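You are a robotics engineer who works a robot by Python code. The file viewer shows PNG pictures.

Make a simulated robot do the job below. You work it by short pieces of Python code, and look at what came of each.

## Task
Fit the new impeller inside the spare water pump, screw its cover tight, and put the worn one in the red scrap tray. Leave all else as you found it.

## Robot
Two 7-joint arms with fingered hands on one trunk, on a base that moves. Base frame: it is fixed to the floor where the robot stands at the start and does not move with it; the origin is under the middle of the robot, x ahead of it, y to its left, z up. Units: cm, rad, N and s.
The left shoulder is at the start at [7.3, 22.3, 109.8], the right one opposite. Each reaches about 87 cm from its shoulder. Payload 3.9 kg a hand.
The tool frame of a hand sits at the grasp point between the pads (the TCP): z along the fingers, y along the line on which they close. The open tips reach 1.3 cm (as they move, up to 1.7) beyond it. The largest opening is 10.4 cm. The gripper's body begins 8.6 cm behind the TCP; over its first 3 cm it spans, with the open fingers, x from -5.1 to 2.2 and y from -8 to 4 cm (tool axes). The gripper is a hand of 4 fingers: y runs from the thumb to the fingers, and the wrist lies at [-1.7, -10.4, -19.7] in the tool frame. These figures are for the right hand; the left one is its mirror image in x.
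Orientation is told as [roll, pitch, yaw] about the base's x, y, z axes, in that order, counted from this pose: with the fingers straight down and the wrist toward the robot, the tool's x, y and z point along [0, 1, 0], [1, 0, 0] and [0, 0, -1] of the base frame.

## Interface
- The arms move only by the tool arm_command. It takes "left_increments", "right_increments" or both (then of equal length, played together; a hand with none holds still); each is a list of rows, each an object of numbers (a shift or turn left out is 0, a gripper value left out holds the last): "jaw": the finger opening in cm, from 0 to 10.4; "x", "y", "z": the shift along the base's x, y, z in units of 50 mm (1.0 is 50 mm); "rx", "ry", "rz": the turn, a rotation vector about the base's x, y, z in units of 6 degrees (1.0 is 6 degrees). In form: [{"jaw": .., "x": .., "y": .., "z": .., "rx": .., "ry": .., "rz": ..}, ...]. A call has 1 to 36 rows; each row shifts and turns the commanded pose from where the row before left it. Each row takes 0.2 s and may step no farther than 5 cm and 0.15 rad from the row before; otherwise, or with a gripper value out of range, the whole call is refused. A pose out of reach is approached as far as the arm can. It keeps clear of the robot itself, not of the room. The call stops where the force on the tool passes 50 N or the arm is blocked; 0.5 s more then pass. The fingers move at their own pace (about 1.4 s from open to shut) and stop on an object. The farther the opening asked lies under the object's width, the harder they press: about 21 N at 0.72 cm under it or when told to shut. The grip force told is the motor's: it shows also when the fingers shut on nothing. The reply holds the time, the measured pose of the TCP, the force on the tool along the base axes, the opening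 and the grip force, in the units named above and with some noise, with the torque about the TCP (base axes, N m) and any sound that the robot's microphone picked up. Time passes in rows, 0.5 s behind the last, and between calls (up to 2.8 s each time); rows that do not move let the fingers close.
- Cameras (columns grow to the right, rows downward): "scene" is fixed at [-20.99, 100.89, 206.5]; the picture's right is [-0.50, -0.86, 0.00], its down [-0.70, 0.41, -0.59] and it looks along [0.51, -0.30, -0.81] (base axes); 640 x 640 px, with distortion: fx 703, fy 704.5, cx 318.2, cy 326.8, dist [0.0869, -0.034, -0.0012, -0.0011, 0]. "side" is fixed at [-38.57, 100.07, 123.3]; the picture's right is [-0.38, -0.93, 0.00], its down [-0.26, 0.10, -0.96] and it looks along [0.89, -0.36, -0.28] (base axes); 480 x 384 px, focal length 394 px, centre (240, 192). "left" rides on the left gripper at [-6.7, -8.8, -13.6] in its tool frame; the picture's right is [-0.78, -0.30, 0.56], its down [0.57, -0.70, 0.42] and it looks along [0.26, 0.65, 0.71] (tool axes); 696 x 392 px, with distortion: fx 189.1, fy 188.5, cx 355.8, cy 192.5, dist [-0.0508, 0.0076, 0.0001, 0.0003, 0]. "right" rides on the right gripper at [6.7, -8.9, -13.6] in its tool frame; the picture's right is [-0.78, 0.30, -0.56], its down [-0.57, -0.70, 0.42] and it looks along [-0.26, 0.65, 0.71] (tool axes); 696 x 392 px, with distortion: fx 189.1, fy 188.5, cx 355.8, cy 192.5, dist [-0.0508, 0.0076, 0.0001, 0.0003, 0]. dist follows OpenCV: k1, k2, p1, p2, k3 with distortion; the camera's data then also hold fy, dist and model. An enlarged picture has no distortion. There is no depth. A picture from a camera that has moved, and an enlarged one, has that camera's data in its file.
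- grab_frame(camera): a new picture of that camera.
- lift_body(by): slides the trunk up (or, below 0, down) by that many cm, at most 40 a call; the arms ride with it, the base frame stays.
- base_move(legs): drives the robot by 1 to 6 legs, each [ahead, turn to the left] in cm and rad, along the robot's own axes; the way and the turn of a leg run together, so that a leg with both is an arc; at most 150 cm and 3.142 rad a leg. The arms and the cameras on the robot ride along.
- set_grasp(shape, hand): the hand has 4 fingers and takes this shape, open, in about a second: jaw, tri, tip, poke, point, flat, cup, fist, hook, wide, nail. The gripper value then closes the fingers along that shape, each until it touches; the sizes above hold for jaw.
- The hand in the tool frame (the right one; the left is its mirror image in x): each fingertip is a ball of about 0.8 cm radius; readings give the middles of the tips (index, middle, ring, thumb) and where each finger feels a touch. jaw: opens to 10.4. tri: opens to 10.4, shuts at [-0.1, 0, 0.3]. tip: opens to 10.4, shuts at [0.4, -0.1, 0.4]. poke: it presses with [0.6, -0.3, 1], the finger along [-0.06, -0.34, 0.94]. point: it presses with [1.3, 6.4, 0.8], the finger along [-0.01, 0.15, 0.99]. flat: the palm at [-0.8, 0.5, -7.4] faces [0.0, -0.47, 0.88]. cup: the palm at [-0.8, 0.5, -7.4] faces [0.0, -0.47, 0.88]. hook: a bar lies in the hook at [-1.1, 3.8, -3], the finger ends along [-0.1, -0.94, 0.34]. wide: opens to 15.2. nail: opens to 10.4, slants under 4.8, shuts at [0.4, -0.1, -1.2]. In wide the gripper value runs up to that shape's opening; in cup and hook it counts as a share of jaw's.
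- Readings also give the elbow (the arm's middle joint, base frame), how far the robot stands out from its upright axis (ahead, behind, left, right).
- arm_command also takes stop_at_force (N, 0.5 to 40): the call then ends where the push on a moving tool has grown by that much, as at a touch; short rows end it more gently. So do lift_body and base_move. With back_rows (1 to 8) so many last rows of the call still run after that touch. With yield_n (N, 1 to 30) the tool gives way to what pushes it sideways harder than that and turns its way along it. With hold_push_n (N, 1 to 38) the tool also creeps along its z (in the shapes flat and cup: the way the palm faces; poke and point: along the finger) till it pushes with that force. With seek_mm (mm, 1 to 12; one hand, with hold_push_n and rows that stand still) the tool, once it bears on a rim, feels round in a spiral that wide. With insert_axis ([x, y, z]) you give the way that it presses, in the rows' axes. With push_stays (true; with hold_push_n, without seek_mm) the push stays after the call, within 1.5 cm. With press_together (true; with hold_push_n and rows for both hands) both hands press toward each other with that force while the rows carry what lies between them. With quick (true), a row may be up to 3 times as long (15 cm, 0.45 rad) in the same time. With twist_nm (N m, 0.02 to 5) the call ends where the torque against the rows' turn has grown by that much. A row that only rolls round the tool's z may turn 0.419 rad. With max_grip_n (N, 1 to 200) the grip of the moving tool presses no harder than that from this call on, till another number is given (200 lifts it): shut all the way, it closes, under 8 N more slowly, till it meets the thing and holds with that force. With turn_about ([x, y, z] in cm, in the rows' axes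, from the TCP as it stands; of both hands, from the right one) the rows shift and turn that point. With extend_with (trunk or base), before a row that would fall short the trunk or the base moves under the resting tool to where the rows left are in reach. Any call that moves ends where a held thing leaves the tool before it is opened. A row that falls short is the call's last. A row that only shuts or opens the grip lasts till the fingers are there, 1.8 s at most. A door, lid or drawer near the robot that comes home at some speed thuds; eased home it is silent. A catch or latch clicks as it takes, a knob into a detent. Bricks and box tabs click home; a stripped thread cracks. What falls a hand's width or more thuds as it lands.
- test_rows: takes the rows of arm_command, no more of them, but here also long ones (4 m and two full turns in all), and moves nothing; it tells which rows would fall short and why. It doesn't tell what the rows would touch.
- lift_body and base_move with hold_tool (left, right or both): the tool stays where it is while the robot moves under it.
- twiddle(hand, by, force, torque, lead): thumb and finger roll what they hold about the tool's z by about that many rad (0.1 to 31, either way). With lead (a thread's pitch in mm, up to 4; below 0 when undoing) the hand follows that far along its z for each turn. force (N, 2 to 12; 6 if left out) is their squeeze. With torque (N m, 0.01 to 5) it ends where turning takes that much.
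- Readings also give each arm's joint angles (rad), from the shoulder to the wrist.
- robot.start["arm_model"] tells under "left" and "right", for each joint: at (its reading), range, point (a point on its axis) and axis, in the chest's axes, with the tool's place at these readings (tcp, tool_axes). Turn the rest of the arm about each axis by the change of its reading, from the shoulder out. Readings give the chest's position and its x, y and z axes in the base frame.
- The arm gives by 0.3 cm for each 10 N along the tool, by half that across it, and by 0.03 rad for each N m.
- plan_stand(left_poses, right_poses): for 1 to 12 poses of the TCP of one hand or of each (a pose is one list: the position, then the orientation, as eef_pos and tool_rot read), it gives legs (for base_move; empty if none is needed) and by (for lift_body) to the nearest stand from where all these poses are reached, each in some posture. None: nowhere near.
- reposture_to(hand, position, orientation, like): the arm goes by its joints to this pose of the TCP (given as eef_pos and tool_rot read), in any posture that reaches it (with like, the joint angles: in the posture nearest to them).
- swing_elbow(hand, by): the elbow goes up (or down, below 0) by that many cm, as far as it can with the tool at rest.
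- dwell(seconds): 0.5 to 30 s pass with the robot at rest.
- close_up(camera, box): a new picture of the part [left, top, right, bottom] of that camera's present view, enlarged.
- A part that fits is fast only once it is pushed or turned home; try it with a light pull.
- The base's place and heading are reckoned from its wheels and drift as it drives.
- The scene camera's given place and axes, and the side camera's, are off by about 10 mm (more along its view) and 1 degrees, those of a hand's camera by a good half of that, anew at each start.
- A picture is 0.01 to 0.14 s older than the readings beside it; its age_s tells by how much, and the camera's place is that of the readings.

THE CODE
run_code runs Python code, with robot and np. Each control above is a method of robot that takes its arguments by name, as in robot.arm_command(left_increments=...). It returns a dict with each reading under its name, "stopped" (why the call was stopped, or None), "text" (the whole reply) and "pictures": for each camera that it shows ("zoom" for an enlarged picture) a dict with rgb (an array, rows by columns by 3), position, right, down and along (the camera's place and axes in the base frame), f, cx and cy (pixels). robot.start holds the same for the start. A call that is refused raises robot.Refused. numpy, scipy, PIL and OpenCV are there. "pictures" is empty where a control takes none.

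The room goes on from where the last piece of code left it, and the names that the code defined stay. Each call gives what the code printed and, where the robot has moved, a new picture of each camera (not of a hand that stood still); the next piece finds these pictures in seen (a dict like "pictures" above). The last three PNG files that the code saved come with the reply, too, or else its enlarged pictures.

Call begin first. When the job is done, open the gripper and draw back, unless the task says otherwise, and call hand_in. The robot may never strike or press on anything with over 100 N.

Request:
begin()

```text
The code runs in /workdir/runs/start0.
time_s: 0.0
left_eef_pos: [41.8, 44.06, 105.51]
left_tool_rot: [0.001, 0.0, -0.001]
left_ft_force: [-0.5, -0.7, 0.5]
left_wrist_torque: [-0.03, 0.01, 0.0]
left_width: 10.39
left_grip_force: 0.0
left_shape: jaw
left_fingertips: [[-1.24, 5.92, 0.27], [1.06, 5.99, 0.4], [3.54, 6.03, -0.01], [-0.05, -6.11, 0.21]]
left_joint angles: [0.169, 0.939, 0.691, 2.288, 1.169, -2.007, 0.305]
left_elbow: [13.4, 46.58, 94.88]
right_eef_pos: [50.53, 0.74, 110.53]
right_tool_rot: [0.001, -0.001, -0.002]
right_ft_force: [0.6, -0.4, 0.9]
right_wrist_torque: [-0.01, 0.01, 0.04]
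right_width: 10.33
right_grip_force: 0.1
right_shape: jaw
right_fingertips: [[1.24, 5.87, 0.33], [-1.12, 6.07, 0.38], [-3.5, 5.91, -0.01], [0.0, -6.01, 0.14]]
right_joint angles: [1.4, 0.658, -0.744, 2.077, 1.058, -2.011, 1.4]
right_elbow: [36.87, -30.45, 111.22]
trunk travel left (down, up): [-55.0, 39.0]
robot x, y, heading: [0.25, 0.29, -0.001]
stands out: [58.2, 23.5, 54.0, 37.4]
chest position: [0.08, 0.09, 109.69]
chest axes: [[1.0, 0.0, -0.0002], [0.0, 1.0, -0.0001], [0.0002, 0.0001, 1.0]]
at 0 s; pictures: scene, right, left, side
```

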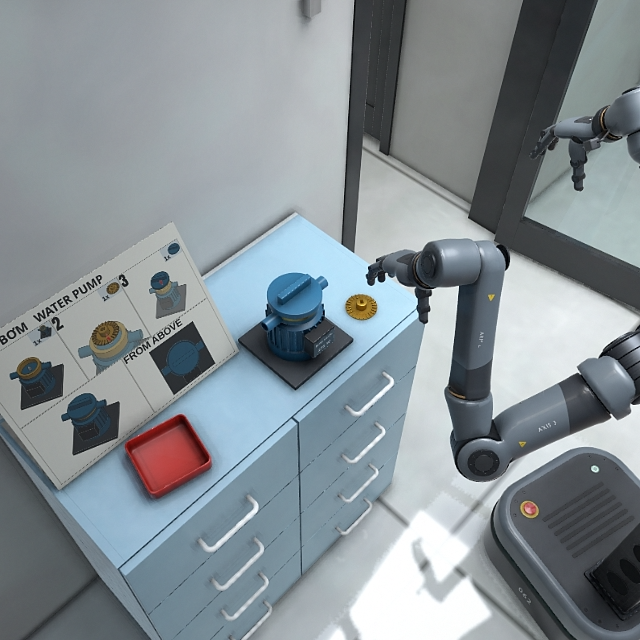

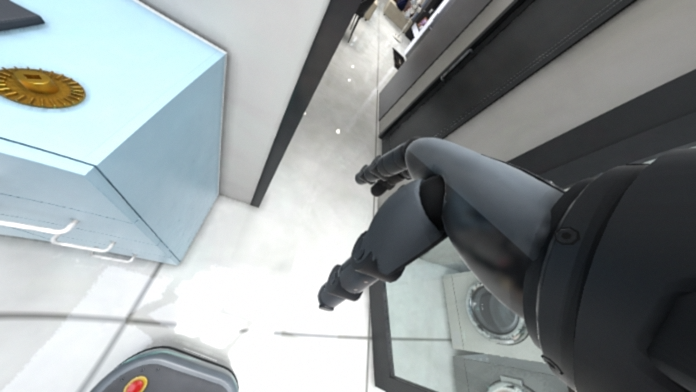

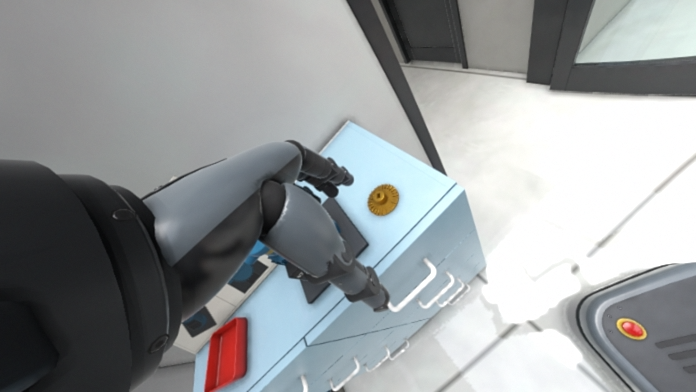

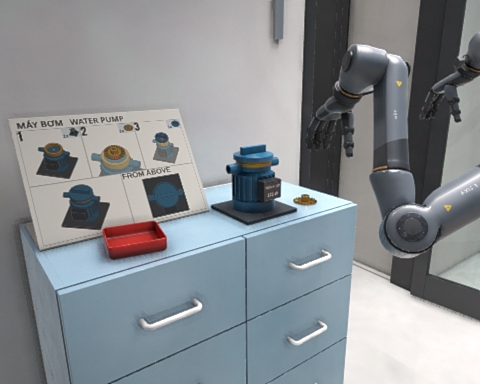

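```python
from PIL import Image
import cv2
print(robot.start.keys())
print(robot.start['arm_model'])
def save(rgb,name): Image.fromarray(np.asarray(rgb).astype('uint8')).save(name)
def zoom(cam,box,name):
    r=robot.close_up(camera=cam,box=box)
    p=r['pictures']['zoom']; save(p['rgb'],name); 
    print({k:v for k,v in p.items() if k!='rgb'}, p['rgb'].shape)
    return p
z1=zoom('scene',[0,220,250,490],'z1.png')
z2=zoom('scene',[230,250,390,400],'z2.png')
z3=zoom('side',[200,125,330,235],'z3.png')
```

```text
dict_keys(['stopped', 'text', 'time_s', 'left_eef_pos', 'left_tool_rot', 'left_ft_force', 'left_wrist_torque', 'left_width', 'left_grip_force', 'left_shape', 'left_fingertips', 'left_joint angles', 'left_elbow', 'right_eef_pos', 'right_tool_rot', 'right_ft_force', 'right_wrist_torque', 'right_width', 'right_grip_force', 'right_shape', 'right_fingertips', 'right_joint angles', 'right_elbow', 'trunk travel left (down, up)', 'robot x, y, heading', 'stands out', 'chest position', 'chest axes', 'pictures', 'arm_model'])
{'left': {'at': [0.16965, 0.93881, 0.69063, 2.28743, 1.16989, -2.00783, 0.30473], 'range': [[-1.15192, 2.96706], [-0.40143, 2.56563], [-2.56563, 2.56563], [0.03491, 2.51327], [-2.86234, 2.86234], [-2.00713, 2.00713], [-3.00197, 3.00197]], 'point': [[6.98, 15.34, 0.01], [7.33, 22.28, 0.04], [8.51, 29.25, -4.99], [13.32, 46.53, -14.83], [19.74, 46.03, -5.53], [31.3, 45.6, 15.47], [34.61, 45.6, 11.08]], 'axis': [[0.0, -0.9553, -0.2957], [0.9856, -0.0499, 0.1615], [-0.1357, -0.8036, 0.5795], [0.7056, -0.489, -0.5129], [-0.4353, 0.2719, -0.8582], [-0.2395, -0.9539, -0.1808], [-0.602, -0.0002, 0.7985]], 'slides': [False, False, False, False, False, False, False], 'tcp': [41.75, 43.93, -4.19], 'tool_axes': [[0.0, 1.0, 0.0002], [1.0, 0.0, 0.0002], [0.0002, 0.0002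, -1.0]]}, 'right': {'at': [1.39958, 0.65834, -0.74368, 2.07624, 1.05802, -2.0101, 1.40028], 'range': [[-1.15192, 2.96706], [-0.40143, 2.56563], [-2.56563, 2.56563], [0.03491, 2.51327], [-2.86234, 2.86234], [-2.00713, 2.00713], [-3.00197, 3.00197]], 'point': [[6.98, -15.37, 0.01], [9.01, -21.82, 1.63], [17.01, -25.13, 1.21], [36.76, -30.46, 1.62], [38.24, -20.56, 6.88], [40.01, -0.94, 20.54], [43.32, -0.94, 16.15]], 'axis': [[0.0, -0.9554, 0.2954], [-0.1703, -0.2911, -0.9414], [0.9228, -0.3822, -0.0487], [-0.1391, -0.4484, 0.883], [-0.1325, 0.892, 0.4321], [0.7869, -0.1704, 0.5931], [0.6018, -0.0005, -0.7986]], 'slides': [False, False, False, False, False, False, False], 'tcp': [50.46, 0.73, 0.89], 'tool_axes': [[0.0009, 1.0, 0.0001], [1.0, -0.0009, 0.0], [0.0, 0.0001, -1.0]]}}
{'position': array([-20.99, 100.89, 206.5 ]), 'right': array([-0.5042, -0.8636,  0.    ]), 'down': array([-0.6953,  0.4059, -0.5931]), 'along': array([ 0.5122, -0.299 , -0.8052]), 'f': 1677.3, 'cx': 764.5, 'cy': 253.2, 'age_s': 0.033} (640, 640, 3)
{'position': array([-20.99, 100.89, 206.5 ]), 'right': array([-0.5042, -0.8636,  0.    ]), 'down': array([-0.6953,  0.4059, -0.5931]), 'along': array([ 0.5122, -0.299 , -0.8052]), 'f': 2814.8, 'cx': 352.5, 'cy': 326.9, 'age_s': 0.033} (640, 640, 3)
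{'position': array([-38.57, 100.07, 123.3 ]), 'right': array([-0.3772, -0.9261,  0.    ]), 'down': array([-0.2574,  0.1048, -0.9606]), 'along': array([ 0.8896, -0.3624, -0.2779]), 'f': 1375.0, 'cx': 152.7, 'cy': 233.9, 'age_s': 0.049} (384, 480, 3)
at 0 s; pictures: z1.png, z2.png, z3.png
```

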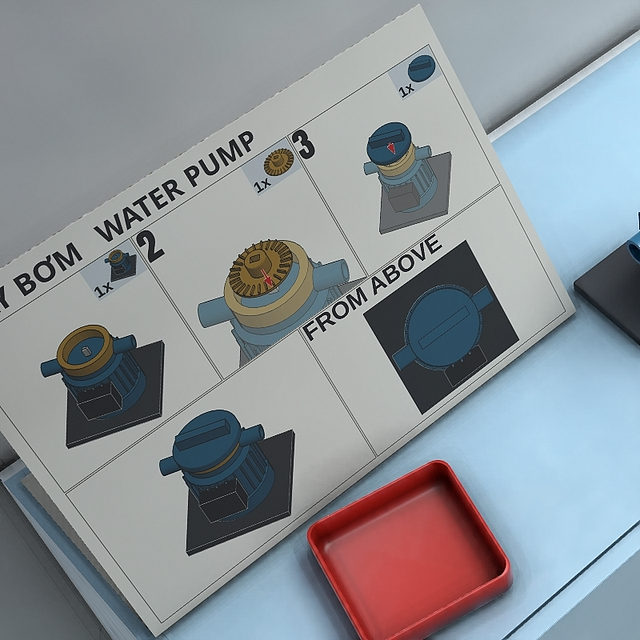

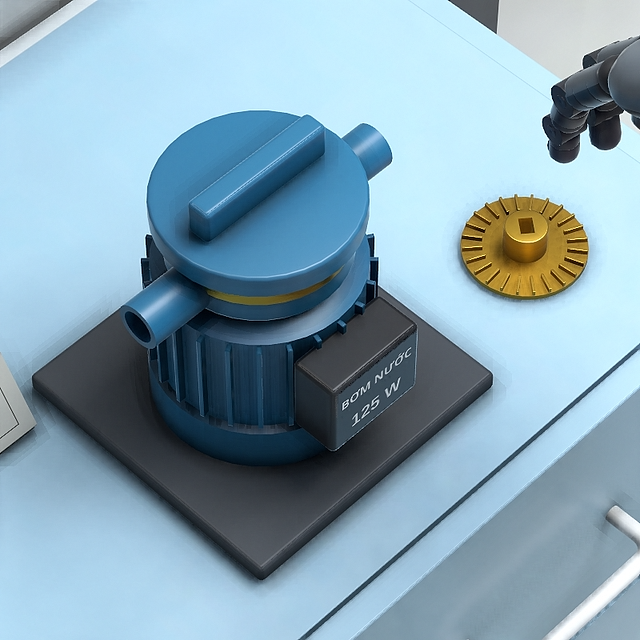

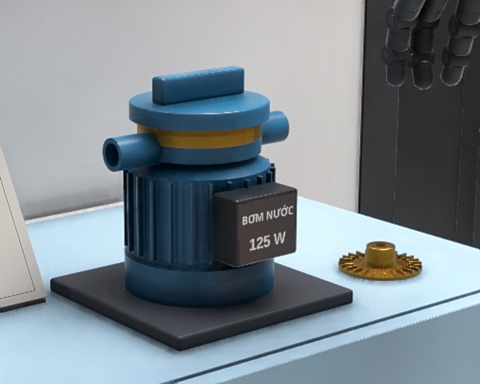

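```python
z4=zoom('scene',[70,300,150,380],'z1.png')
z5=zoom('scene',[335,282,387,334],'z2.png')
z6=zoom('side',[5,105,215,255],'z3.png')
```

```text
{'position': array([-20.99, 100.89, 206.5 ]), 'right': array([-0.5042, -0.8636,  0.    ]), 'down': array([-0.6953,  0.4059, -0.5931]), 'along': array([ 0.5122, -0.299 , -0.8052]), 'f': 5666.5, 'cx': 1982.9, 'cy': 213.7, 'age_s': 0.033} (640, 640, 3)
{'position': array([-20.99, 100.89, 206.5 ]), 'right': array([-0.5042, -0.8636,  0.    ]), 'down': array([-0.6953,  0.4059, -0.5931]), 'along': array([ 0.5122, -0.299 , -0.8052]), 'f': 8665.9, 'cx': -207.5, 'cy': 551.0, 'age_s': 0.033} (640, 640, 3)
{'position': array([-38.57, 100.07, 123.3 ]), 'right': array([-0.3772, -0.9261,  0.    ]), 'down': array([-0.2574,  0.1048, -0.9606]), 'along': array([ 0.8896, -0.3624, -0.2779]), 'f': 900.3, 'cx': 537.1, 'cy': 219.4, 'age_s': 0.049} (384, 480, 3)
at 0 s; pictures: z1.png, z2.png, z3.png
```

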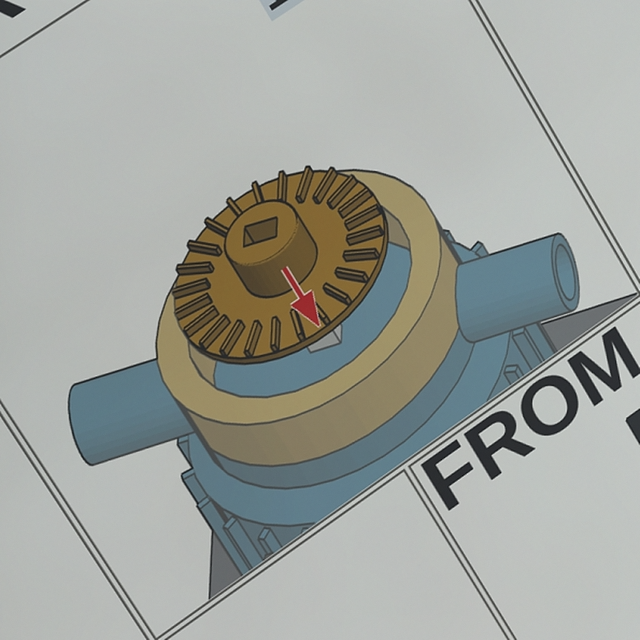

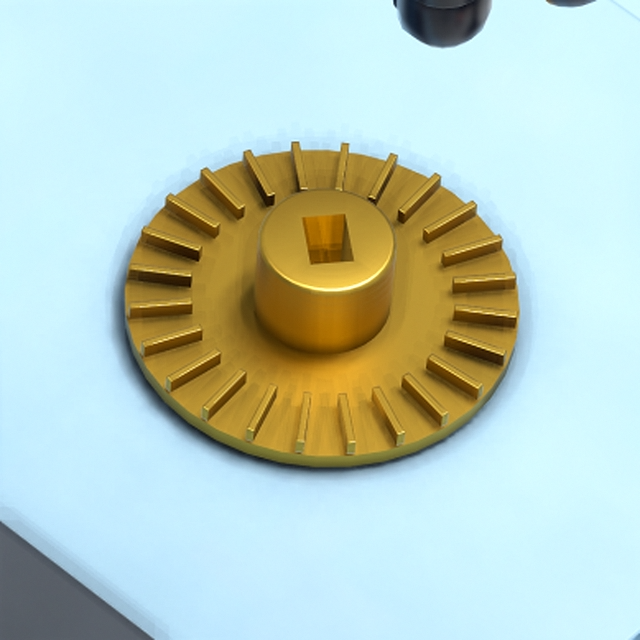

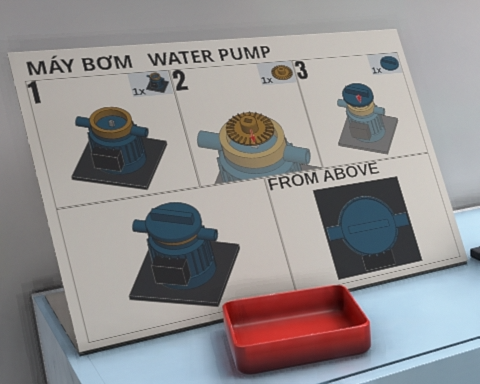

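```python
np.set_printoptions(precision=2,suppress=True)
def ray(p,uv):
    u,v=uv
    if 'dist' in p and p['dist'] is not None and np.any(np.array(p['dist'])!=0):
        K=np.array([[p['f'],0,p['cx']],[0,p.get('fy',p['f']),p['cy']],[0,0,1]])
        x,y=cv2.undistortPointsIter(np.array([[[u,v]]],float),K,np.array(p['dist'],float),None,None,(3,100,1e-9))[0,0]
    else:
        x=(u-p['cx'])/p['f']; y=(v-p['cy'])/p.get('fy',p['f'])
    d=np.array(p['along'])+x*np.array(p['right'])+y*np.array(p['down'])
    return np.array(p['position'],float),d/np.linalg.norm(d)
def tri(*obs):
    A=np.zeros((3,3));b=np.zeros(3);rs=[]
    for p,uv in obs:
        o,d=ray(p,uv);M=np.eye(3)-np.outer(d,d);A+=M;b+=M@o;rs.append((o,M))
    X=np.linalg.solve(A,b)
    return X,np.array([np.linalg.norm(M@(X-o)) for o,M in rs])
def onz(p,uv,z):
    o,d=ray(p,uv);return o+d*(z-o[2])/d[2]
def proj(p,X):
    X=np.atleast_2d(X)-np.array(p['position'])
    c=np.stack([X@np.array(p['right']),X@np.array(p['down']),X@np.array(p['along'])],1)
    K=np.array([[p['f'],0,p['cx']],[0,p.get('fy',p['f']),p['cy']],[0,0,1]])
    d=np.array(p['dist'],float) if 'dist' in p else np.zeros(5)
    return cv2.projectPoints(c,np.zeros(3),np.zeros(3),K,d)[0][:,0]
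S0=robot.start['pictures']
print({k:v for k,v in S0['left'].items() if k!='rgb'})
for n,a,b in [('plate front',(262,568),(181,338)),('plate left',(34,375),(51,279)),('plate right',(492,375),(353,291)),('hub',(526,226),(380,244)),('rib l',(198,209),(158,77)),('rib r',(315,121),(238,67)),('pipe l',(137,325),(110,154))]:
    print(n,tri((z2,a),(z3,b)))
print('hub3',tri((z2,(526,226)),(z3,(380,244)),(S0['left'],(381,197)),(S0['right'],(35,76))))
print('hub hands',tri((S0['left'],(381,197)),(S0['right'],(35,76))))
for n,a,b in [('cab FL',(119,569),(57,292)),('cab FR',(426,302),(358,205)),('tray',(155,497),(109,236)),('tray',(211,458),(167,233))]:
    print(n,tri((S0['scene'],a),(S0['side'],b)))
print('cab FR hands',tri((S0['left'],(457,183)),(S0['right'],(97,166))))
print('cab BR hands',tri((S0['left'],(348,121)),(S0['right'],(226,52))),tri((S0['left'],(348,121)),(S0['right'],(226,52)),(S0['scene'],(296,212))))
```

```text
{'position': array([ 32.89,  37.15, 119.09]), 'right': array([-0.3 , -0.78, -0.56]), 'down': array([-0.7 ,  0.57, -0.42]), 'along': array([ 0.65,  0.26, -0.71]), 'f': 189.1, 'cx': 355.8, 'cy': 192.5, 'fy': 188.5, 'dist': array([-0.05,  0.01,  0.  ,  0.  ,  0.  ]), 'model': 'radial', 'age_s': 0.04}
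plate front (array([41.71, 67.26, 90.85]), array([1.8, 1.8]))
plate left (array([57.61, 71.4 , 90.71]), array([1.97, 1.97]))
plate right (array([45.47, 51.88, 91.1 ]), array([1.8, 1.8]))
hub (array([51.91, 45.8 , 92.25]), array([1.84, 1.84]))
rib l (array([ 51.06,  65.  , 106.9 ]), array([1.71, 1.71]))
rib r (array([ 52.86,  57.86, 106.9 ]), array([1.68, 1.68]))
pipe l (array([ 50.16,  68.97, 101.87]), array([1.69, 1.69]))
hub3 (array([54.42, 43.95, 90.34]), array([2.35, 1.94, 0.52, 0.54]))
hub hands (array([54.65, 43.6 , 90.25]), array([0.33, 0.33]))
cab FL (array([ 28.  , 108.28,  88.58]), array([1.91, 1.91]))
cab FR (array([46.33, 32.58, 89.44]), array([2.2, 2.2]))
tray (array([33.03, 98.74, 95.41]), array([1.77, 1.77]))
tray (array([35.48, 87.64, 93.43]), array([1.82, 1.82]))
cab FR hands (array([49.28, 31.38, 88.11]), array([0.1, 0.1]))
cab BR hands (array([86.69, 41.64, 88.4 ]), array([0.03, 0.03])) (array([88.34, 42.75, 86.78]), array([1.12, 0.29, 1.12]))
at 0 s; pictures: none, as the robot has not moved
```

```python
from scipy.spatial.transform import Rotation as Rot
from scipy.optimize import least_squares
AM=robot.start['arm_model']
R0=np.array([[0,1,0],[1,0,0],[0,0,-1.]]).T
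def rotm(rpy): return Rot.from_euler('xyz',rpy).as_matrix()@R0
def rpy_of(R): return Rot.from_matrix(R@R0.T).as_euler('xyz')
def rodr(a,t):
    a=np.asarray(a,float);a=a/np.linalg.norm(a);K=np.array([[0,-a[2],a[1]],[a[2],0,-a[0]],[-a[1],a[0],0]])
    return np.eye(3)+np.sin(t)*K+(1-np.cos(t))*K@K
def fk(h,q,full=False):
    m=AM[h];R=np.eye(3);t=np.zeros(3);pts=[];axs=[]
    for i in range(7):
        p=np.array(m['point'][i]);a=np.array(m['axis'][i])
        pts.append(R@p+t);axs.append(R@a)
        Ri=rodr(a,q[i]-m['at'][i]);ti=p-Ri@p
        t=R@ti+t;R=R@Ri
    P=R@np.array(m['tcp'])+t;RT=R@np.array(m['tool_axes']).T
    return (P,RT,np.array(pts),np.array(axs)) if full else (P,RT)
def ik(h,P,R,q0,it=60,wn=0.15):
    rg=np.array(AM[h]['range']);q=np.array(q0,float);mid=rg.mean(1);half=(rg[:,1]-rg[:,0])/2
    for k in range(it):
        p,r,pts,axs=fk(h,q,True)
        e=np.r_[(P-p)/30,Rot.from_matrix(R@r.T).as_rotvec()]
        J=np.vstack([np.cross(axs,p-pts).T/30,axs.T])
        Jp=J.T@np.linalg.inv(J@J.T+1e-3*np.eye(6))
        g=-((q-mid)/half)**5*wn*(k<it-8)
        dq=Jp@e+(np.eye(7)-np.linalg.pinv(J)@J)@g
        n=np.abs(dq).max()
        if n>0.3:dq*=0.3/n
        q=np.clip(q+dq,rg[:,0],rg[:,1])
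    p,r=fk(h,q)
    return q,np.linalg.norm(P-p),np.linalg.norm(Rot.from_matrix(R@r.T).as_rotvec())
def yawrange(h,P,q0,y0=0):
    q,e,er=ik(h,P,rotm([0,0,y0]),q0)
    if e>0.2: return None
    out=[]
    for s in(-1,1):
        qq=q.copy();y=y0
        while abs(y)<6:
            q2,e,er=ik(h,P,rotm([0,0,y+s*0.2]),qq,it=16)
            if e>0.2 or er>0.02 or np.abs(q2-qq).max()>0.7:break
            qq=q2;y+=s*0.2
        out.append(round(y,1))
    return out,q
for X in (42,48,54):
  for Y in (-10,0,10):
    for H in (135,146):
        print(X,Y,H,yawrange('right',np.array([X,Y,105-H]),AM['right']['at'],0.8))
for uv in [(492,512),(520,478),(600,447),(500,560)]:
    print(onz(S0['scene'],uv,28))
```

```text
42 -10 135 ([-0.4, 4.6], array([ 0.35,  1.19, -0.82,  2.48,  0.71, -1.  ,  0.51]))
42 -10 146 ([-1.6, 4.8], array([ 0.38,  1.13, -1.14,  2.24,  0.42, -0.74,  0.6 ]))
42 0 135 ([-0.2, 4.8], array([ 0.67,  0.92, -1.14,  2.38,  0.54, -1.14,  0.76]))
42 0 146 ([-1.4, 4.8], array([ 0.55,  0.84, -1.3 ,  2.14,  0.3 , -0.92,  0.77]))
42 10 135 ([-0.2, 4.6], array([ 0.93,  0.63, -1.33,  2.18,  0.5 , -1.2 ,  0.97]))
42 10 146 ([-1.0, 4.6], array([ 0.72,  0.55, -1.42,  1.95,  0.27, -1.02,  0.92]))
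48 -10 135 ([-0.6, 4.4], array([ 0.52,  1.13, -0.87,  2.3 ,  0.84, -0.97,  0.43]))
48 -10 146 ([-1.6, 4.4], array([ 0.5 ,  1.05, -1.11,  2.08,  0.61, -0.74,  0.47]))
48 0 135 ([-0.4, 4.4], array([ 0.77,  0.88, -1.11,  2.2 ,  0.68, -1.07,  0.67]))
48 0 146 ([-1.4, 4.4], array([ 0.65,  0.79, -1.25,  1.98,  0.46, -0.86,  0.67]))
48 10 135 ([-1.4, 4.4], array([ 0.98,  0.61, -1.28,  2.01,  0.62, -1.11,  0.85]))
48 10 146 ([-1.2, 3.2], array([ 0.8 ,  0.51, -1.36,  1.79,  0.41, -0.93,  0.81]))
54 -10 135 ([-0.8, 4.2], array([ 0.68,  1.06, -0.91,  2.09,  0.96, -0.94,  0.34]))
54 -10 146 ([-1.6, 4.0], array([ 0.62,  0.95, -1.1 ,  1.89,  0.78, -0.72,  0.34]))
54 0 135 ([-0.8, 4.2], array([ 0.86,  0.83, -1.1 ,  2.  ,  0.81, -1.  ,  0.56]))
54 0 146 ([-1.4, 3.2], array([ 0.74,  0.72, -1.22,  1.79,  0.63, -0.81,  0.54]))
54 10 135 ([-1.8, 2.8], array([ 1.03,  0.57, -1.23,  1.81,  0.74, -1.03,  0.71]))
54 10 146 ([-1.4, 2.4], array([ 0.88,  0.46, -1.32,  1.6 ,  0.56, -0.85,  0.69]))
[17.59 25.59 28.  ]
[21.32 13.05 28.  ]
[ 17.57 -11.97  28.  ]
[ 6.86 31.77 28.  ]
at 0 s; pictures: none, as the robot has not moved
```

```python
r=robot.lift_body(by=34)
print(r['text'])
r=robot.base_move(legs=[[0,1.654],[43.8,0],[0,-1.391]])
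print(r['text'])
```

```text
time_s: 4.7
left_eef_pos: [41.8, 44.04, 139.45]
left_tool_rot: [0.001, 0.0, -0.001]
left_ft_force: [-0.7, -1.2, 0.4]
left_wrist_torque: [0.01, -0.03, 0.03]
left_width: 10.39
left_grip_force: 0.0
left_shape: jaw
left_fingertips: [[-1.24, 5.92, 0.27], [1.06, 5.99, 0.4], [3.54, 6.03, -0.01], [-0.05, -6.11, 0.21]]
left_joint angles: [0.171, 0.939, 0.691, 2.286, 1.169, -2.011, 0.304]
left_elbow: [13.24, 46.51, 128.75]
right_eef_pos: [50.52, 0.75, 144.51]
right_tool_rot: [0.001, 0.0, -0.002]
right_ft_force: [0.1, -0.1, -0.8]
right_wrist_torque: [0.03, -0.03, 0.01]
right_width: 10.33
right_grip_force: 0.1
right_shape: jaw
right_fingertips: [[1.24, 5.87, 0.33], [-1.12, 6.07, 0.38], [-3.55, 5.99, -0.05], [0.0, -6.01, 0.14]]
right_joint angles: [1.4, 0.658, -0.742, 2.075, 1.058, -2.011, 1.398]
right_elbow: [36.64, -30.49, 145.58]
trunk travel left (down, up): [-89.0, 5.0]
robot x, y, heading: [0.25, 0.29, -0.001]
stands out: [58.3, 23.5, 54.0, 37.4]
chest position: [0.1, -0.01, 143.74]
chest axes: [[1.0, 0.0, -0.0004], [0.0, 1.0, -0.0002], [0.0004, 0.0002, 1.0]]
time_s: 15.0
left_eef_pos: [23.28, 97.36, 139.52]
left_tool_rot: [0.0, -0.001, 0.278]
left_ft_force: [-0.3, -0.5, 0.5]
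left_wrist_torque: [-0.03, 0.02, 0.0]
left_width: 10.39
left_grip_force: 0.0
left_shape: jaw
left_fingertips: [[-1.24, 5.92, 0.27], [1.06, 5.99, 0.4], [3.54, 6.03, -0.01], [-0.05, -6.11, 0.21]]
left_joint angles: [0.173, 0.941, 0.689, 2.285, 1.171, -2.009, 0.305]
left_elbow: [-4.61, 91.84, 128.94]
right_eef_pos: [43.5, 58.0, 144.6]
right_tool_rot: [0.001, 0.0, 0.278]
right_ft_force: [0.3, 0.0, 0.2]
right_wrist_torque: [0.02, -0.01, -0.01]
right_width: 10.33
right_grip_force: 0.1
right_shape: jaw
right_fingertips: [[1.24, 5.87, 0.33], [-1.12, 6.07, 0.38], [-3.55, 5.99, -0.05], [0.0, -6.01, 0.14]]
right_joint angles: [1.4, 0.656, -0.742, 2.075, 1.058, -2.012, 1.4]
right_elbow: [38.76, 24.25, 145.14]
trunk travel left (down, up): [-88.9, 5.1]
robot x, y, heading: [-4.81, 43.75, 0.279]
stands out: [58.2, 24.3, 54.1, 37.3]
chest position: [-4.8, 43.6, 143.7]
chest axes: [[0.9617, 0.2741, 0.0], [-0.2741, 0.9617, -0.0006], [-0.0002, 0.0006, 1.0]]
at 15 s; pictures: scene, right, left, side
```

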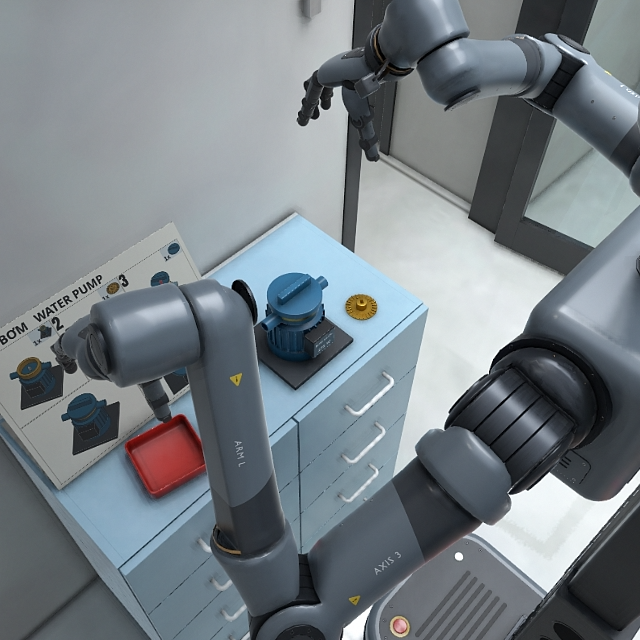

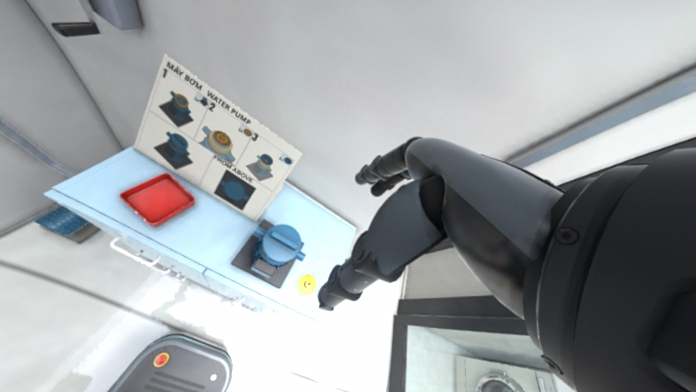

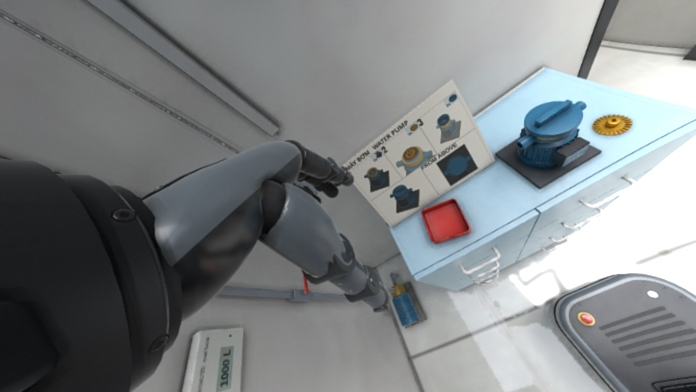

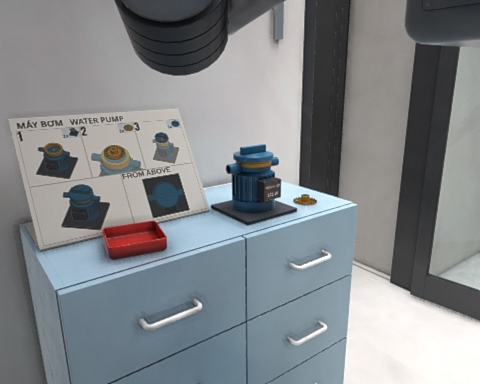

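```python
r=robot.base_move(legs=[[12.5,0]])
print(r['text'])
last=r
FR={}
def snap(cam,name=None):
    r=robot.grab_frame(camera=cam);p=dict(r['pictures'][cam]);p['read']={k:v for k,v in r.items() if k not in('pictures','text')}
    if name: FR[name]=p
    return p
def zoomat(cam,X,half,name,p=None):
    p=p or snap(cam)
    u,v=proj(p,X)[0];H,W=p['rgb'].shape[:2]
    a=W/H
    box=[max(0,int(u-half*a)),max(0,int(v-half)),min(W,int(u+half*a)),min(H,int(v+half))]
    r=robot.close_up(camera=cam,box=box);z=dict(r['pictures']['zoom']);z['read']={k:v for k,v in r.items() if k not in('pictures','text')};z['cam']=cam
    FR[name]=z;save(z['rgb'],name+'.png');return z
a=zoomat('right',[54.5,54,96],55,'a1');b=zoomat('left',[54.5,54,96],55,'a2')
print({k:v for k,v in a.items() if k!='rgb'})
```

```text
time_s: 16.9
left_eef_pos: [35.35, 100.95, 139.48]
left_tool_rot: [0.0, 0.004, 0.281]
left_ft_force: [-0.6, 0.0, 0.3]
left_wrist_torque: [-0.03, 0.0, 0.02]
left_width: 10.39
left_grip_force: 0.0
left_shape: jaw
left_fingertips: [[-1.24, 5.92, 0.27], [1.06, 5.99, 0.4], [3.54, 6.03, -0.01], [-0.05, -6.11, 0.21]]
left_joint angles: [0.173, 0.941, 0.689, 2.285, 1.171, -2.009, 0.305]
left_elbow: [7.3, 95.49, 128.61]
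right_eef_pos: [55.67, 61.73, 144.48]
right_tool_rot: [0.0, 0.005, 0.281]
right_ft_force: [0.0, 0.7, -0.5]
right_wrist_torque: [-0.04, 0.0, -0.01]
right_width: 10.36
right_grip_force: 0.0
right_shape: jaw
right_fingertips: [[1.24, 5.87, 0.33], [-1.12, 6.07, 0.38], [-3.55, 5.99, -0.05], [0.0, -6.01, 0.14]]
right_joint angles: [1.398, 0.656, -0.742, 2.075, 1.058, -2.012, 1.398]
right_elbow: [50.85, 27.88, 144.85]
trunk travel left (down, up): [-88.9, 5.1]
robot x, y, heading: [6.92, 46.8, 0.278]
stands out: [58.5, 24.2, 54.0, 37.4]
chest position: [7.46, 47.16, 143.74]
chest axes: [[0.9609, 0.2768, -0.0022], [-0.2768, 0.9609, -0.0002], [0.002, 0.0008, 1.0]]
{'position': array([ 45.34,  65.87, 158.12]), 'right': array([ 0.5 , -0.66,  0.56]), 'down': array([-0.52, -0.75, -0.42]), 'along': array([ 0.69, -0.08, -0.72]), 'f': 603.7, 'cx': 621.0, 'cy': -165.8, 'age_s': 0.03, 'read': {'stopped': None, '3.19 times; it has an f, cx and cy of its own': ''}, 'cam': 'right'}
at 17 s; pictures: scene, right, left, side, a1.png, a2.png
```

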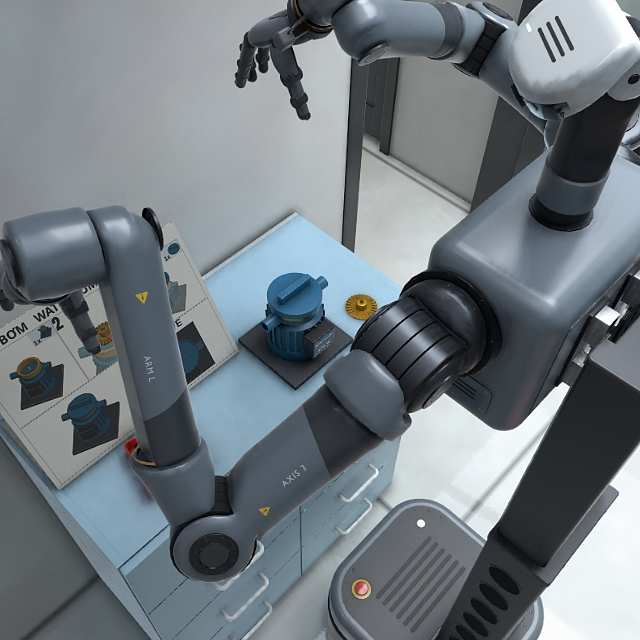

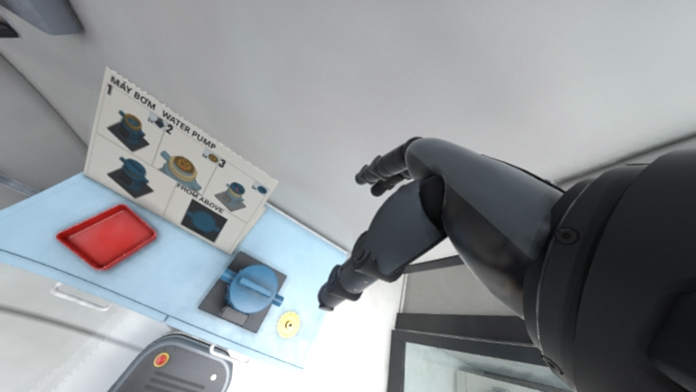

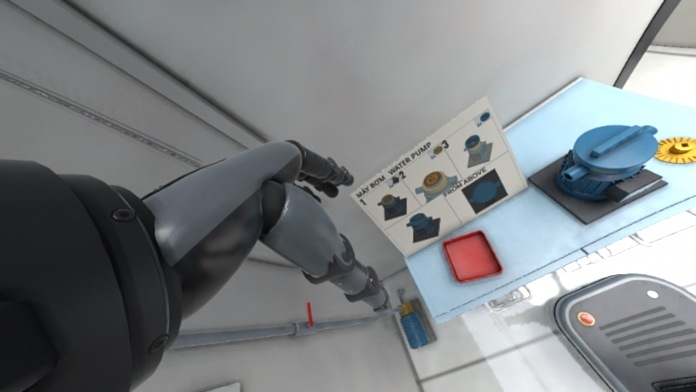

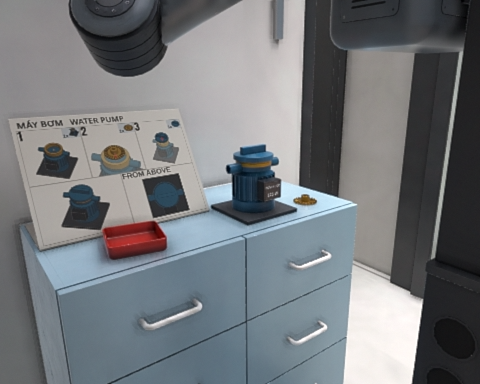

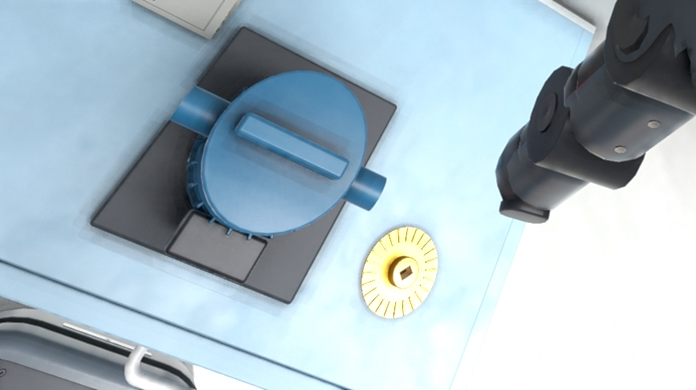

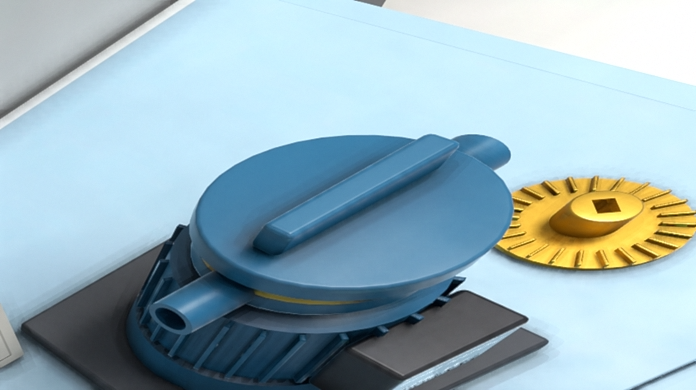

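```python
U=np.deg2rad(6)
def state():
    global last
    last=robot.dwell(seconds=0.5);return last
def pose(h,r=None):
    r=r or last
    return np.array(r[h+'_eef_pos'],float),rotm(r[h+'_tool_rot'])
def brief(h,r=None):
    r=r or last
    print(h,'p',r[h+'_eef_pos'],'rot',r[h+'_tool_rot'],'F',r[h+'_ft_force'],'T',r[h+'_wrist_torque'],'w',r[h+'_width'],'g',r[h+'_grip_force'],'stop:',r['stopped'])
def mkrows(dp,rv,step=3.0,rstep=0.12,jaw=None,n=None):
    dp=np.array(dp,float);rv=np.array(rv,float)
    n=n or max(1,int(np.ceil(max(np.linalg.norm(dp)/step,np.linalg.norm(rv)/rstep))))
    row=dict(x=dp[0]/n/5,y=dp[1]/n/5,z=dp[2]/n/5,rx=rv[0]/n/U,ry=rv[1]/n/U,rz=rv[2]/n/U)
    row={k:float(v) for k,v in row.items()}
    if jaw is not None: row['jaw']=float(jaw)
    return [dict(row) for _ in range(n)]
def cmd(h,rows,**kw):
    global last
    for i in range(0,len(rows),36):
        last=robot.arm_command(**{h+'_increments':rows[i:i+36]},**kw)
        extra=[l for l in last['text'].split('\n') if not l.startswith(('left_','right_','time_s','trunk travel','robot x','stands out','chest '))]
        if extra: print('  >>',extra)
        if last['stopped']: break
    return last
def rel(h,dp=(0,0,0),rv=(0,0,0),step=3.0,rstep=0.12,jaw=None,n=None,**kw):
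    return cmd(h,mkrows(dp,rv,step,rstep,jaw,n),**kw)
def goto(h,P=None,R=None,yaw=None,step=3.0,rstep=0.12,jaw=None,**kw):
    p,r=pose(h)
    if yaw is not None: R=rotm([0,0,yaw])
    dp=np.zeros(3) if P is None else np.array(P,float)-p
    rv=np.zeros(3) if R is None else Rot.from_matrix(R@r.T).as_rotvec()
    return rel(h,dp,rv,step,rstep,jaw,**kw)
def view(cam,X,half,name):
    z=zoomat(cam,X,half,name)
    if cam in('left','right'): z['tp'],z['tR']=pose(cam)
    return z
state()
FR['a1']['tp'],FR['a1']['tR']=pose('right');FR['a2']['tp'],FR['a2']['tR']=pose('left')
print(tri((a,(405,271)),(b,(606,205))),tri((a,(247,121)),(b,(278,231))),tri((a,(343,165)),(b,(445,139))),tri((a,(243,27)),(b,(22,327))),tri((a,(291,302)),(b,(548,341))))
goto('right',[60,50,122],yaw=0.28);brief('right');print(last['right_joint angles'],last['right_elbow'])
view('right',[54.5,54,96],80,'c1')
goto('right',[60,58,122],yaw=1.5);brief('right');print(last['right_joint angles'],last['right_elbow'])
view('right',[54.5,54,96],80,'c2');
```

```text
(array([53.34, 44.43, 89.07]), array([0.06, 0.06])) (array([ 51.14,  64.99, 104.94]), array([0.02, 0.02])) (array([ 53.1 ,  57.9 , 105.41]), array([0.13, 0.13])) (array([57.99, 71.74, 87.55]), array([0., 0.])) (array([46.41, 50.62, 87.73]), array([0.07, 0.07]))
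  >> ["right joints allow a turn about the tool's z of: [1.571, -4.189]"]
right p [60.0, 49.99, 121.94] rot [0.001, 0.001, 0.282] F [0.9, -0.3, -0.4] T [0.0, -0.02, 0.06] w 10.36 g 0.2 stop: None
[0.888, 1.155, -1.03, 2.353, 0.691, -1.431, 1.388] [44.19, 11.1, 138.67]
  >> ["right joints allow a turn about the tool's z of: [2.793, -2.967]"]
right p [60.05, 57.89, 122.36] rot [-0.003, -0.006, 1.498] F [-0.2, -0.7, -0.7] T [0.03, 0.0, 0.0] w 10.36 g 0.1 stop: None
[1.061, 1.051, -1.011, 2.023, 1.489, -0.974, -0.082] [47.13, 14.78, 140.68]
at 22 s; pictures: scene, right, left, side, c1.png, c2.png
```

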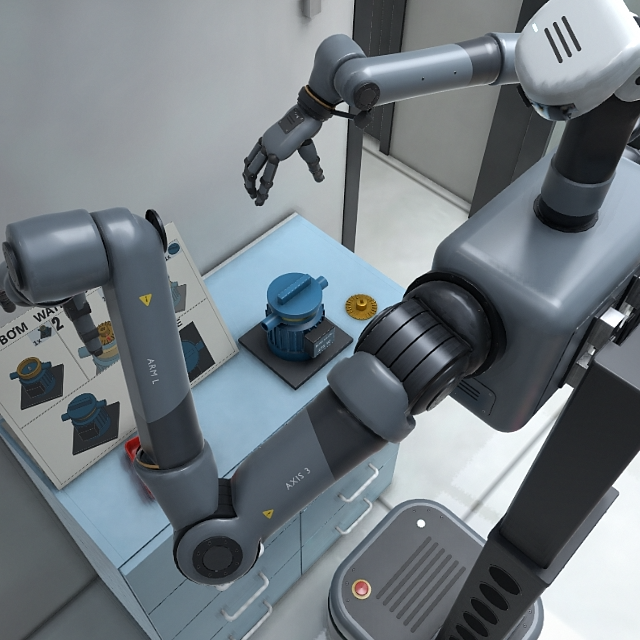

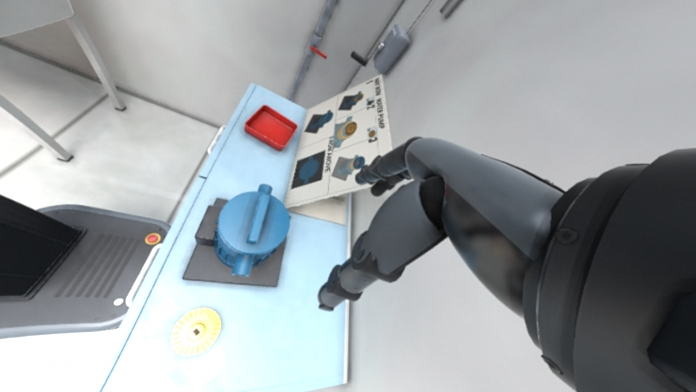

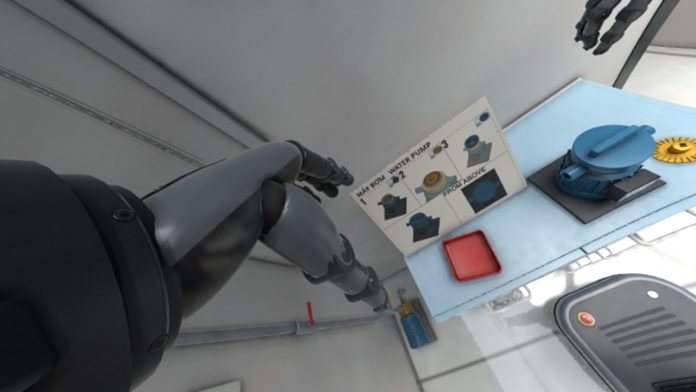

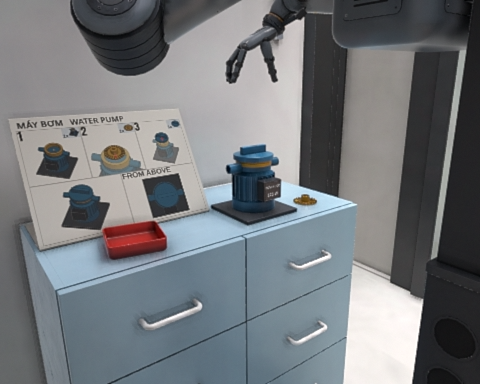

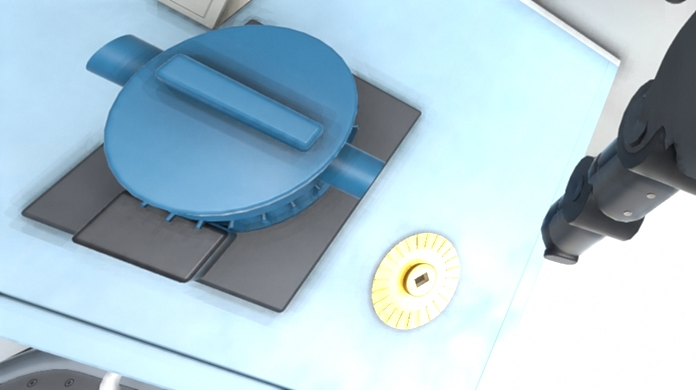

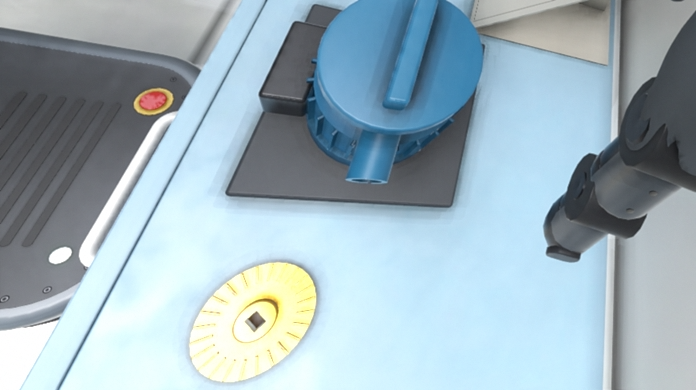

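```python
HUB=np.array([53.3,44.4,89.2])
def mosaic(names,out,cols=2,crop=None):
    ims=[]
    for n in names:
        im=np.array(FR[n]['rgb']).copy()
        if crop: 
            W=im.shape[1];im=im[:,W//2-crop//2:W//2+crop//2].copy()
        cv2.putText(im,n,(5,18),0,0.6,(255,0,0),2);ims.append(im)
    while len(ims)%cols: ims.append(np.zeros_like(ims[0]))
    save(np.vstack([np.hstack(ims[i:i+cols]) for i in range(0,len(ims),cols)]),out)
view('right',HUB,22,'h0')
PS=[([55,48,116],2.7),([53,42,100],2.7),([53,42,100],1.5),([53,43,96],0.9),([55,40,98],0.0),([58,42,115],-0.5)]
for i,(P,y) in enumerate(PS):
    goto('right',P,yaw=y);state();brief('right')
    view('right',HUB,22,'h%d'%(i+1))
mosaic(['h%d'%i for i in range(7)],'m.png',cols=3,crop=400)
```

```text
>> ["right joints allow a turn about the tool's z of: [3.84, -2.094]"]
right p [54.9, 47.99, 115.79] rot [0.006, -0.002, 2.699] F [0.1, 0.4, 0.1] T [-0.03, -0.01, -0.01] w 10.36 g 0.1 stop: None
  >> ["right joints allow a turn about the tool's z of: [4.014, -2.793]"]
right p [53.01, 42.15, 100.11] rot [0.0, 0.006, 2.698] F [0.1, 0.3, 0.5] T [-0.02, 0.01, 0.0] w 10.36 g 0.1 stop: None
  >> ["right joints allow a turn about the tool's z of: [2.793, -3.84]"]
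right p [52.97, 42.05, 99.92] rot [-0.001, 0.0, 1.498] F [-0.3, 0.5, -0.6] T [0.02, 0.01, -0.04] w 10.36 g 0.1 stop: None
  >> ["right joints allow a turn about the tool's z of: [2.094, -4.538]"]
right p [52.99, 42.88, 96.08] rot [-0.004, -0.003, 0.904] F [0.9, 0.5, 0.2] T [-0.01, 0.01, 0.02] w 10.36 g 0.0 stop: None
  >> ["right joints allow a turn about the tool's z of: [1.571, -5.236]"]
right p [54.91, 39.99, 98.09] rot [0.005, 0.001, 0.002] F [-0.2, 0.1, -0.2] T [-0.01, 0.02, 0.03] w 10.36 g 0.0 stop: None
  >> ["right joints allow a turn about the tool's z of: [0.349, -5.061]"]
right p [58.08, 42.08, 114.96] rot [-0.002, 0.006, -0.499] F [1.2, 0.6, 0.7] T [0.02, 0.02, -0.01] w 10.36 g 0.0 stop: None
at 38 s; pictures: scene, right, side, h5.png, h6.png, m.png
```

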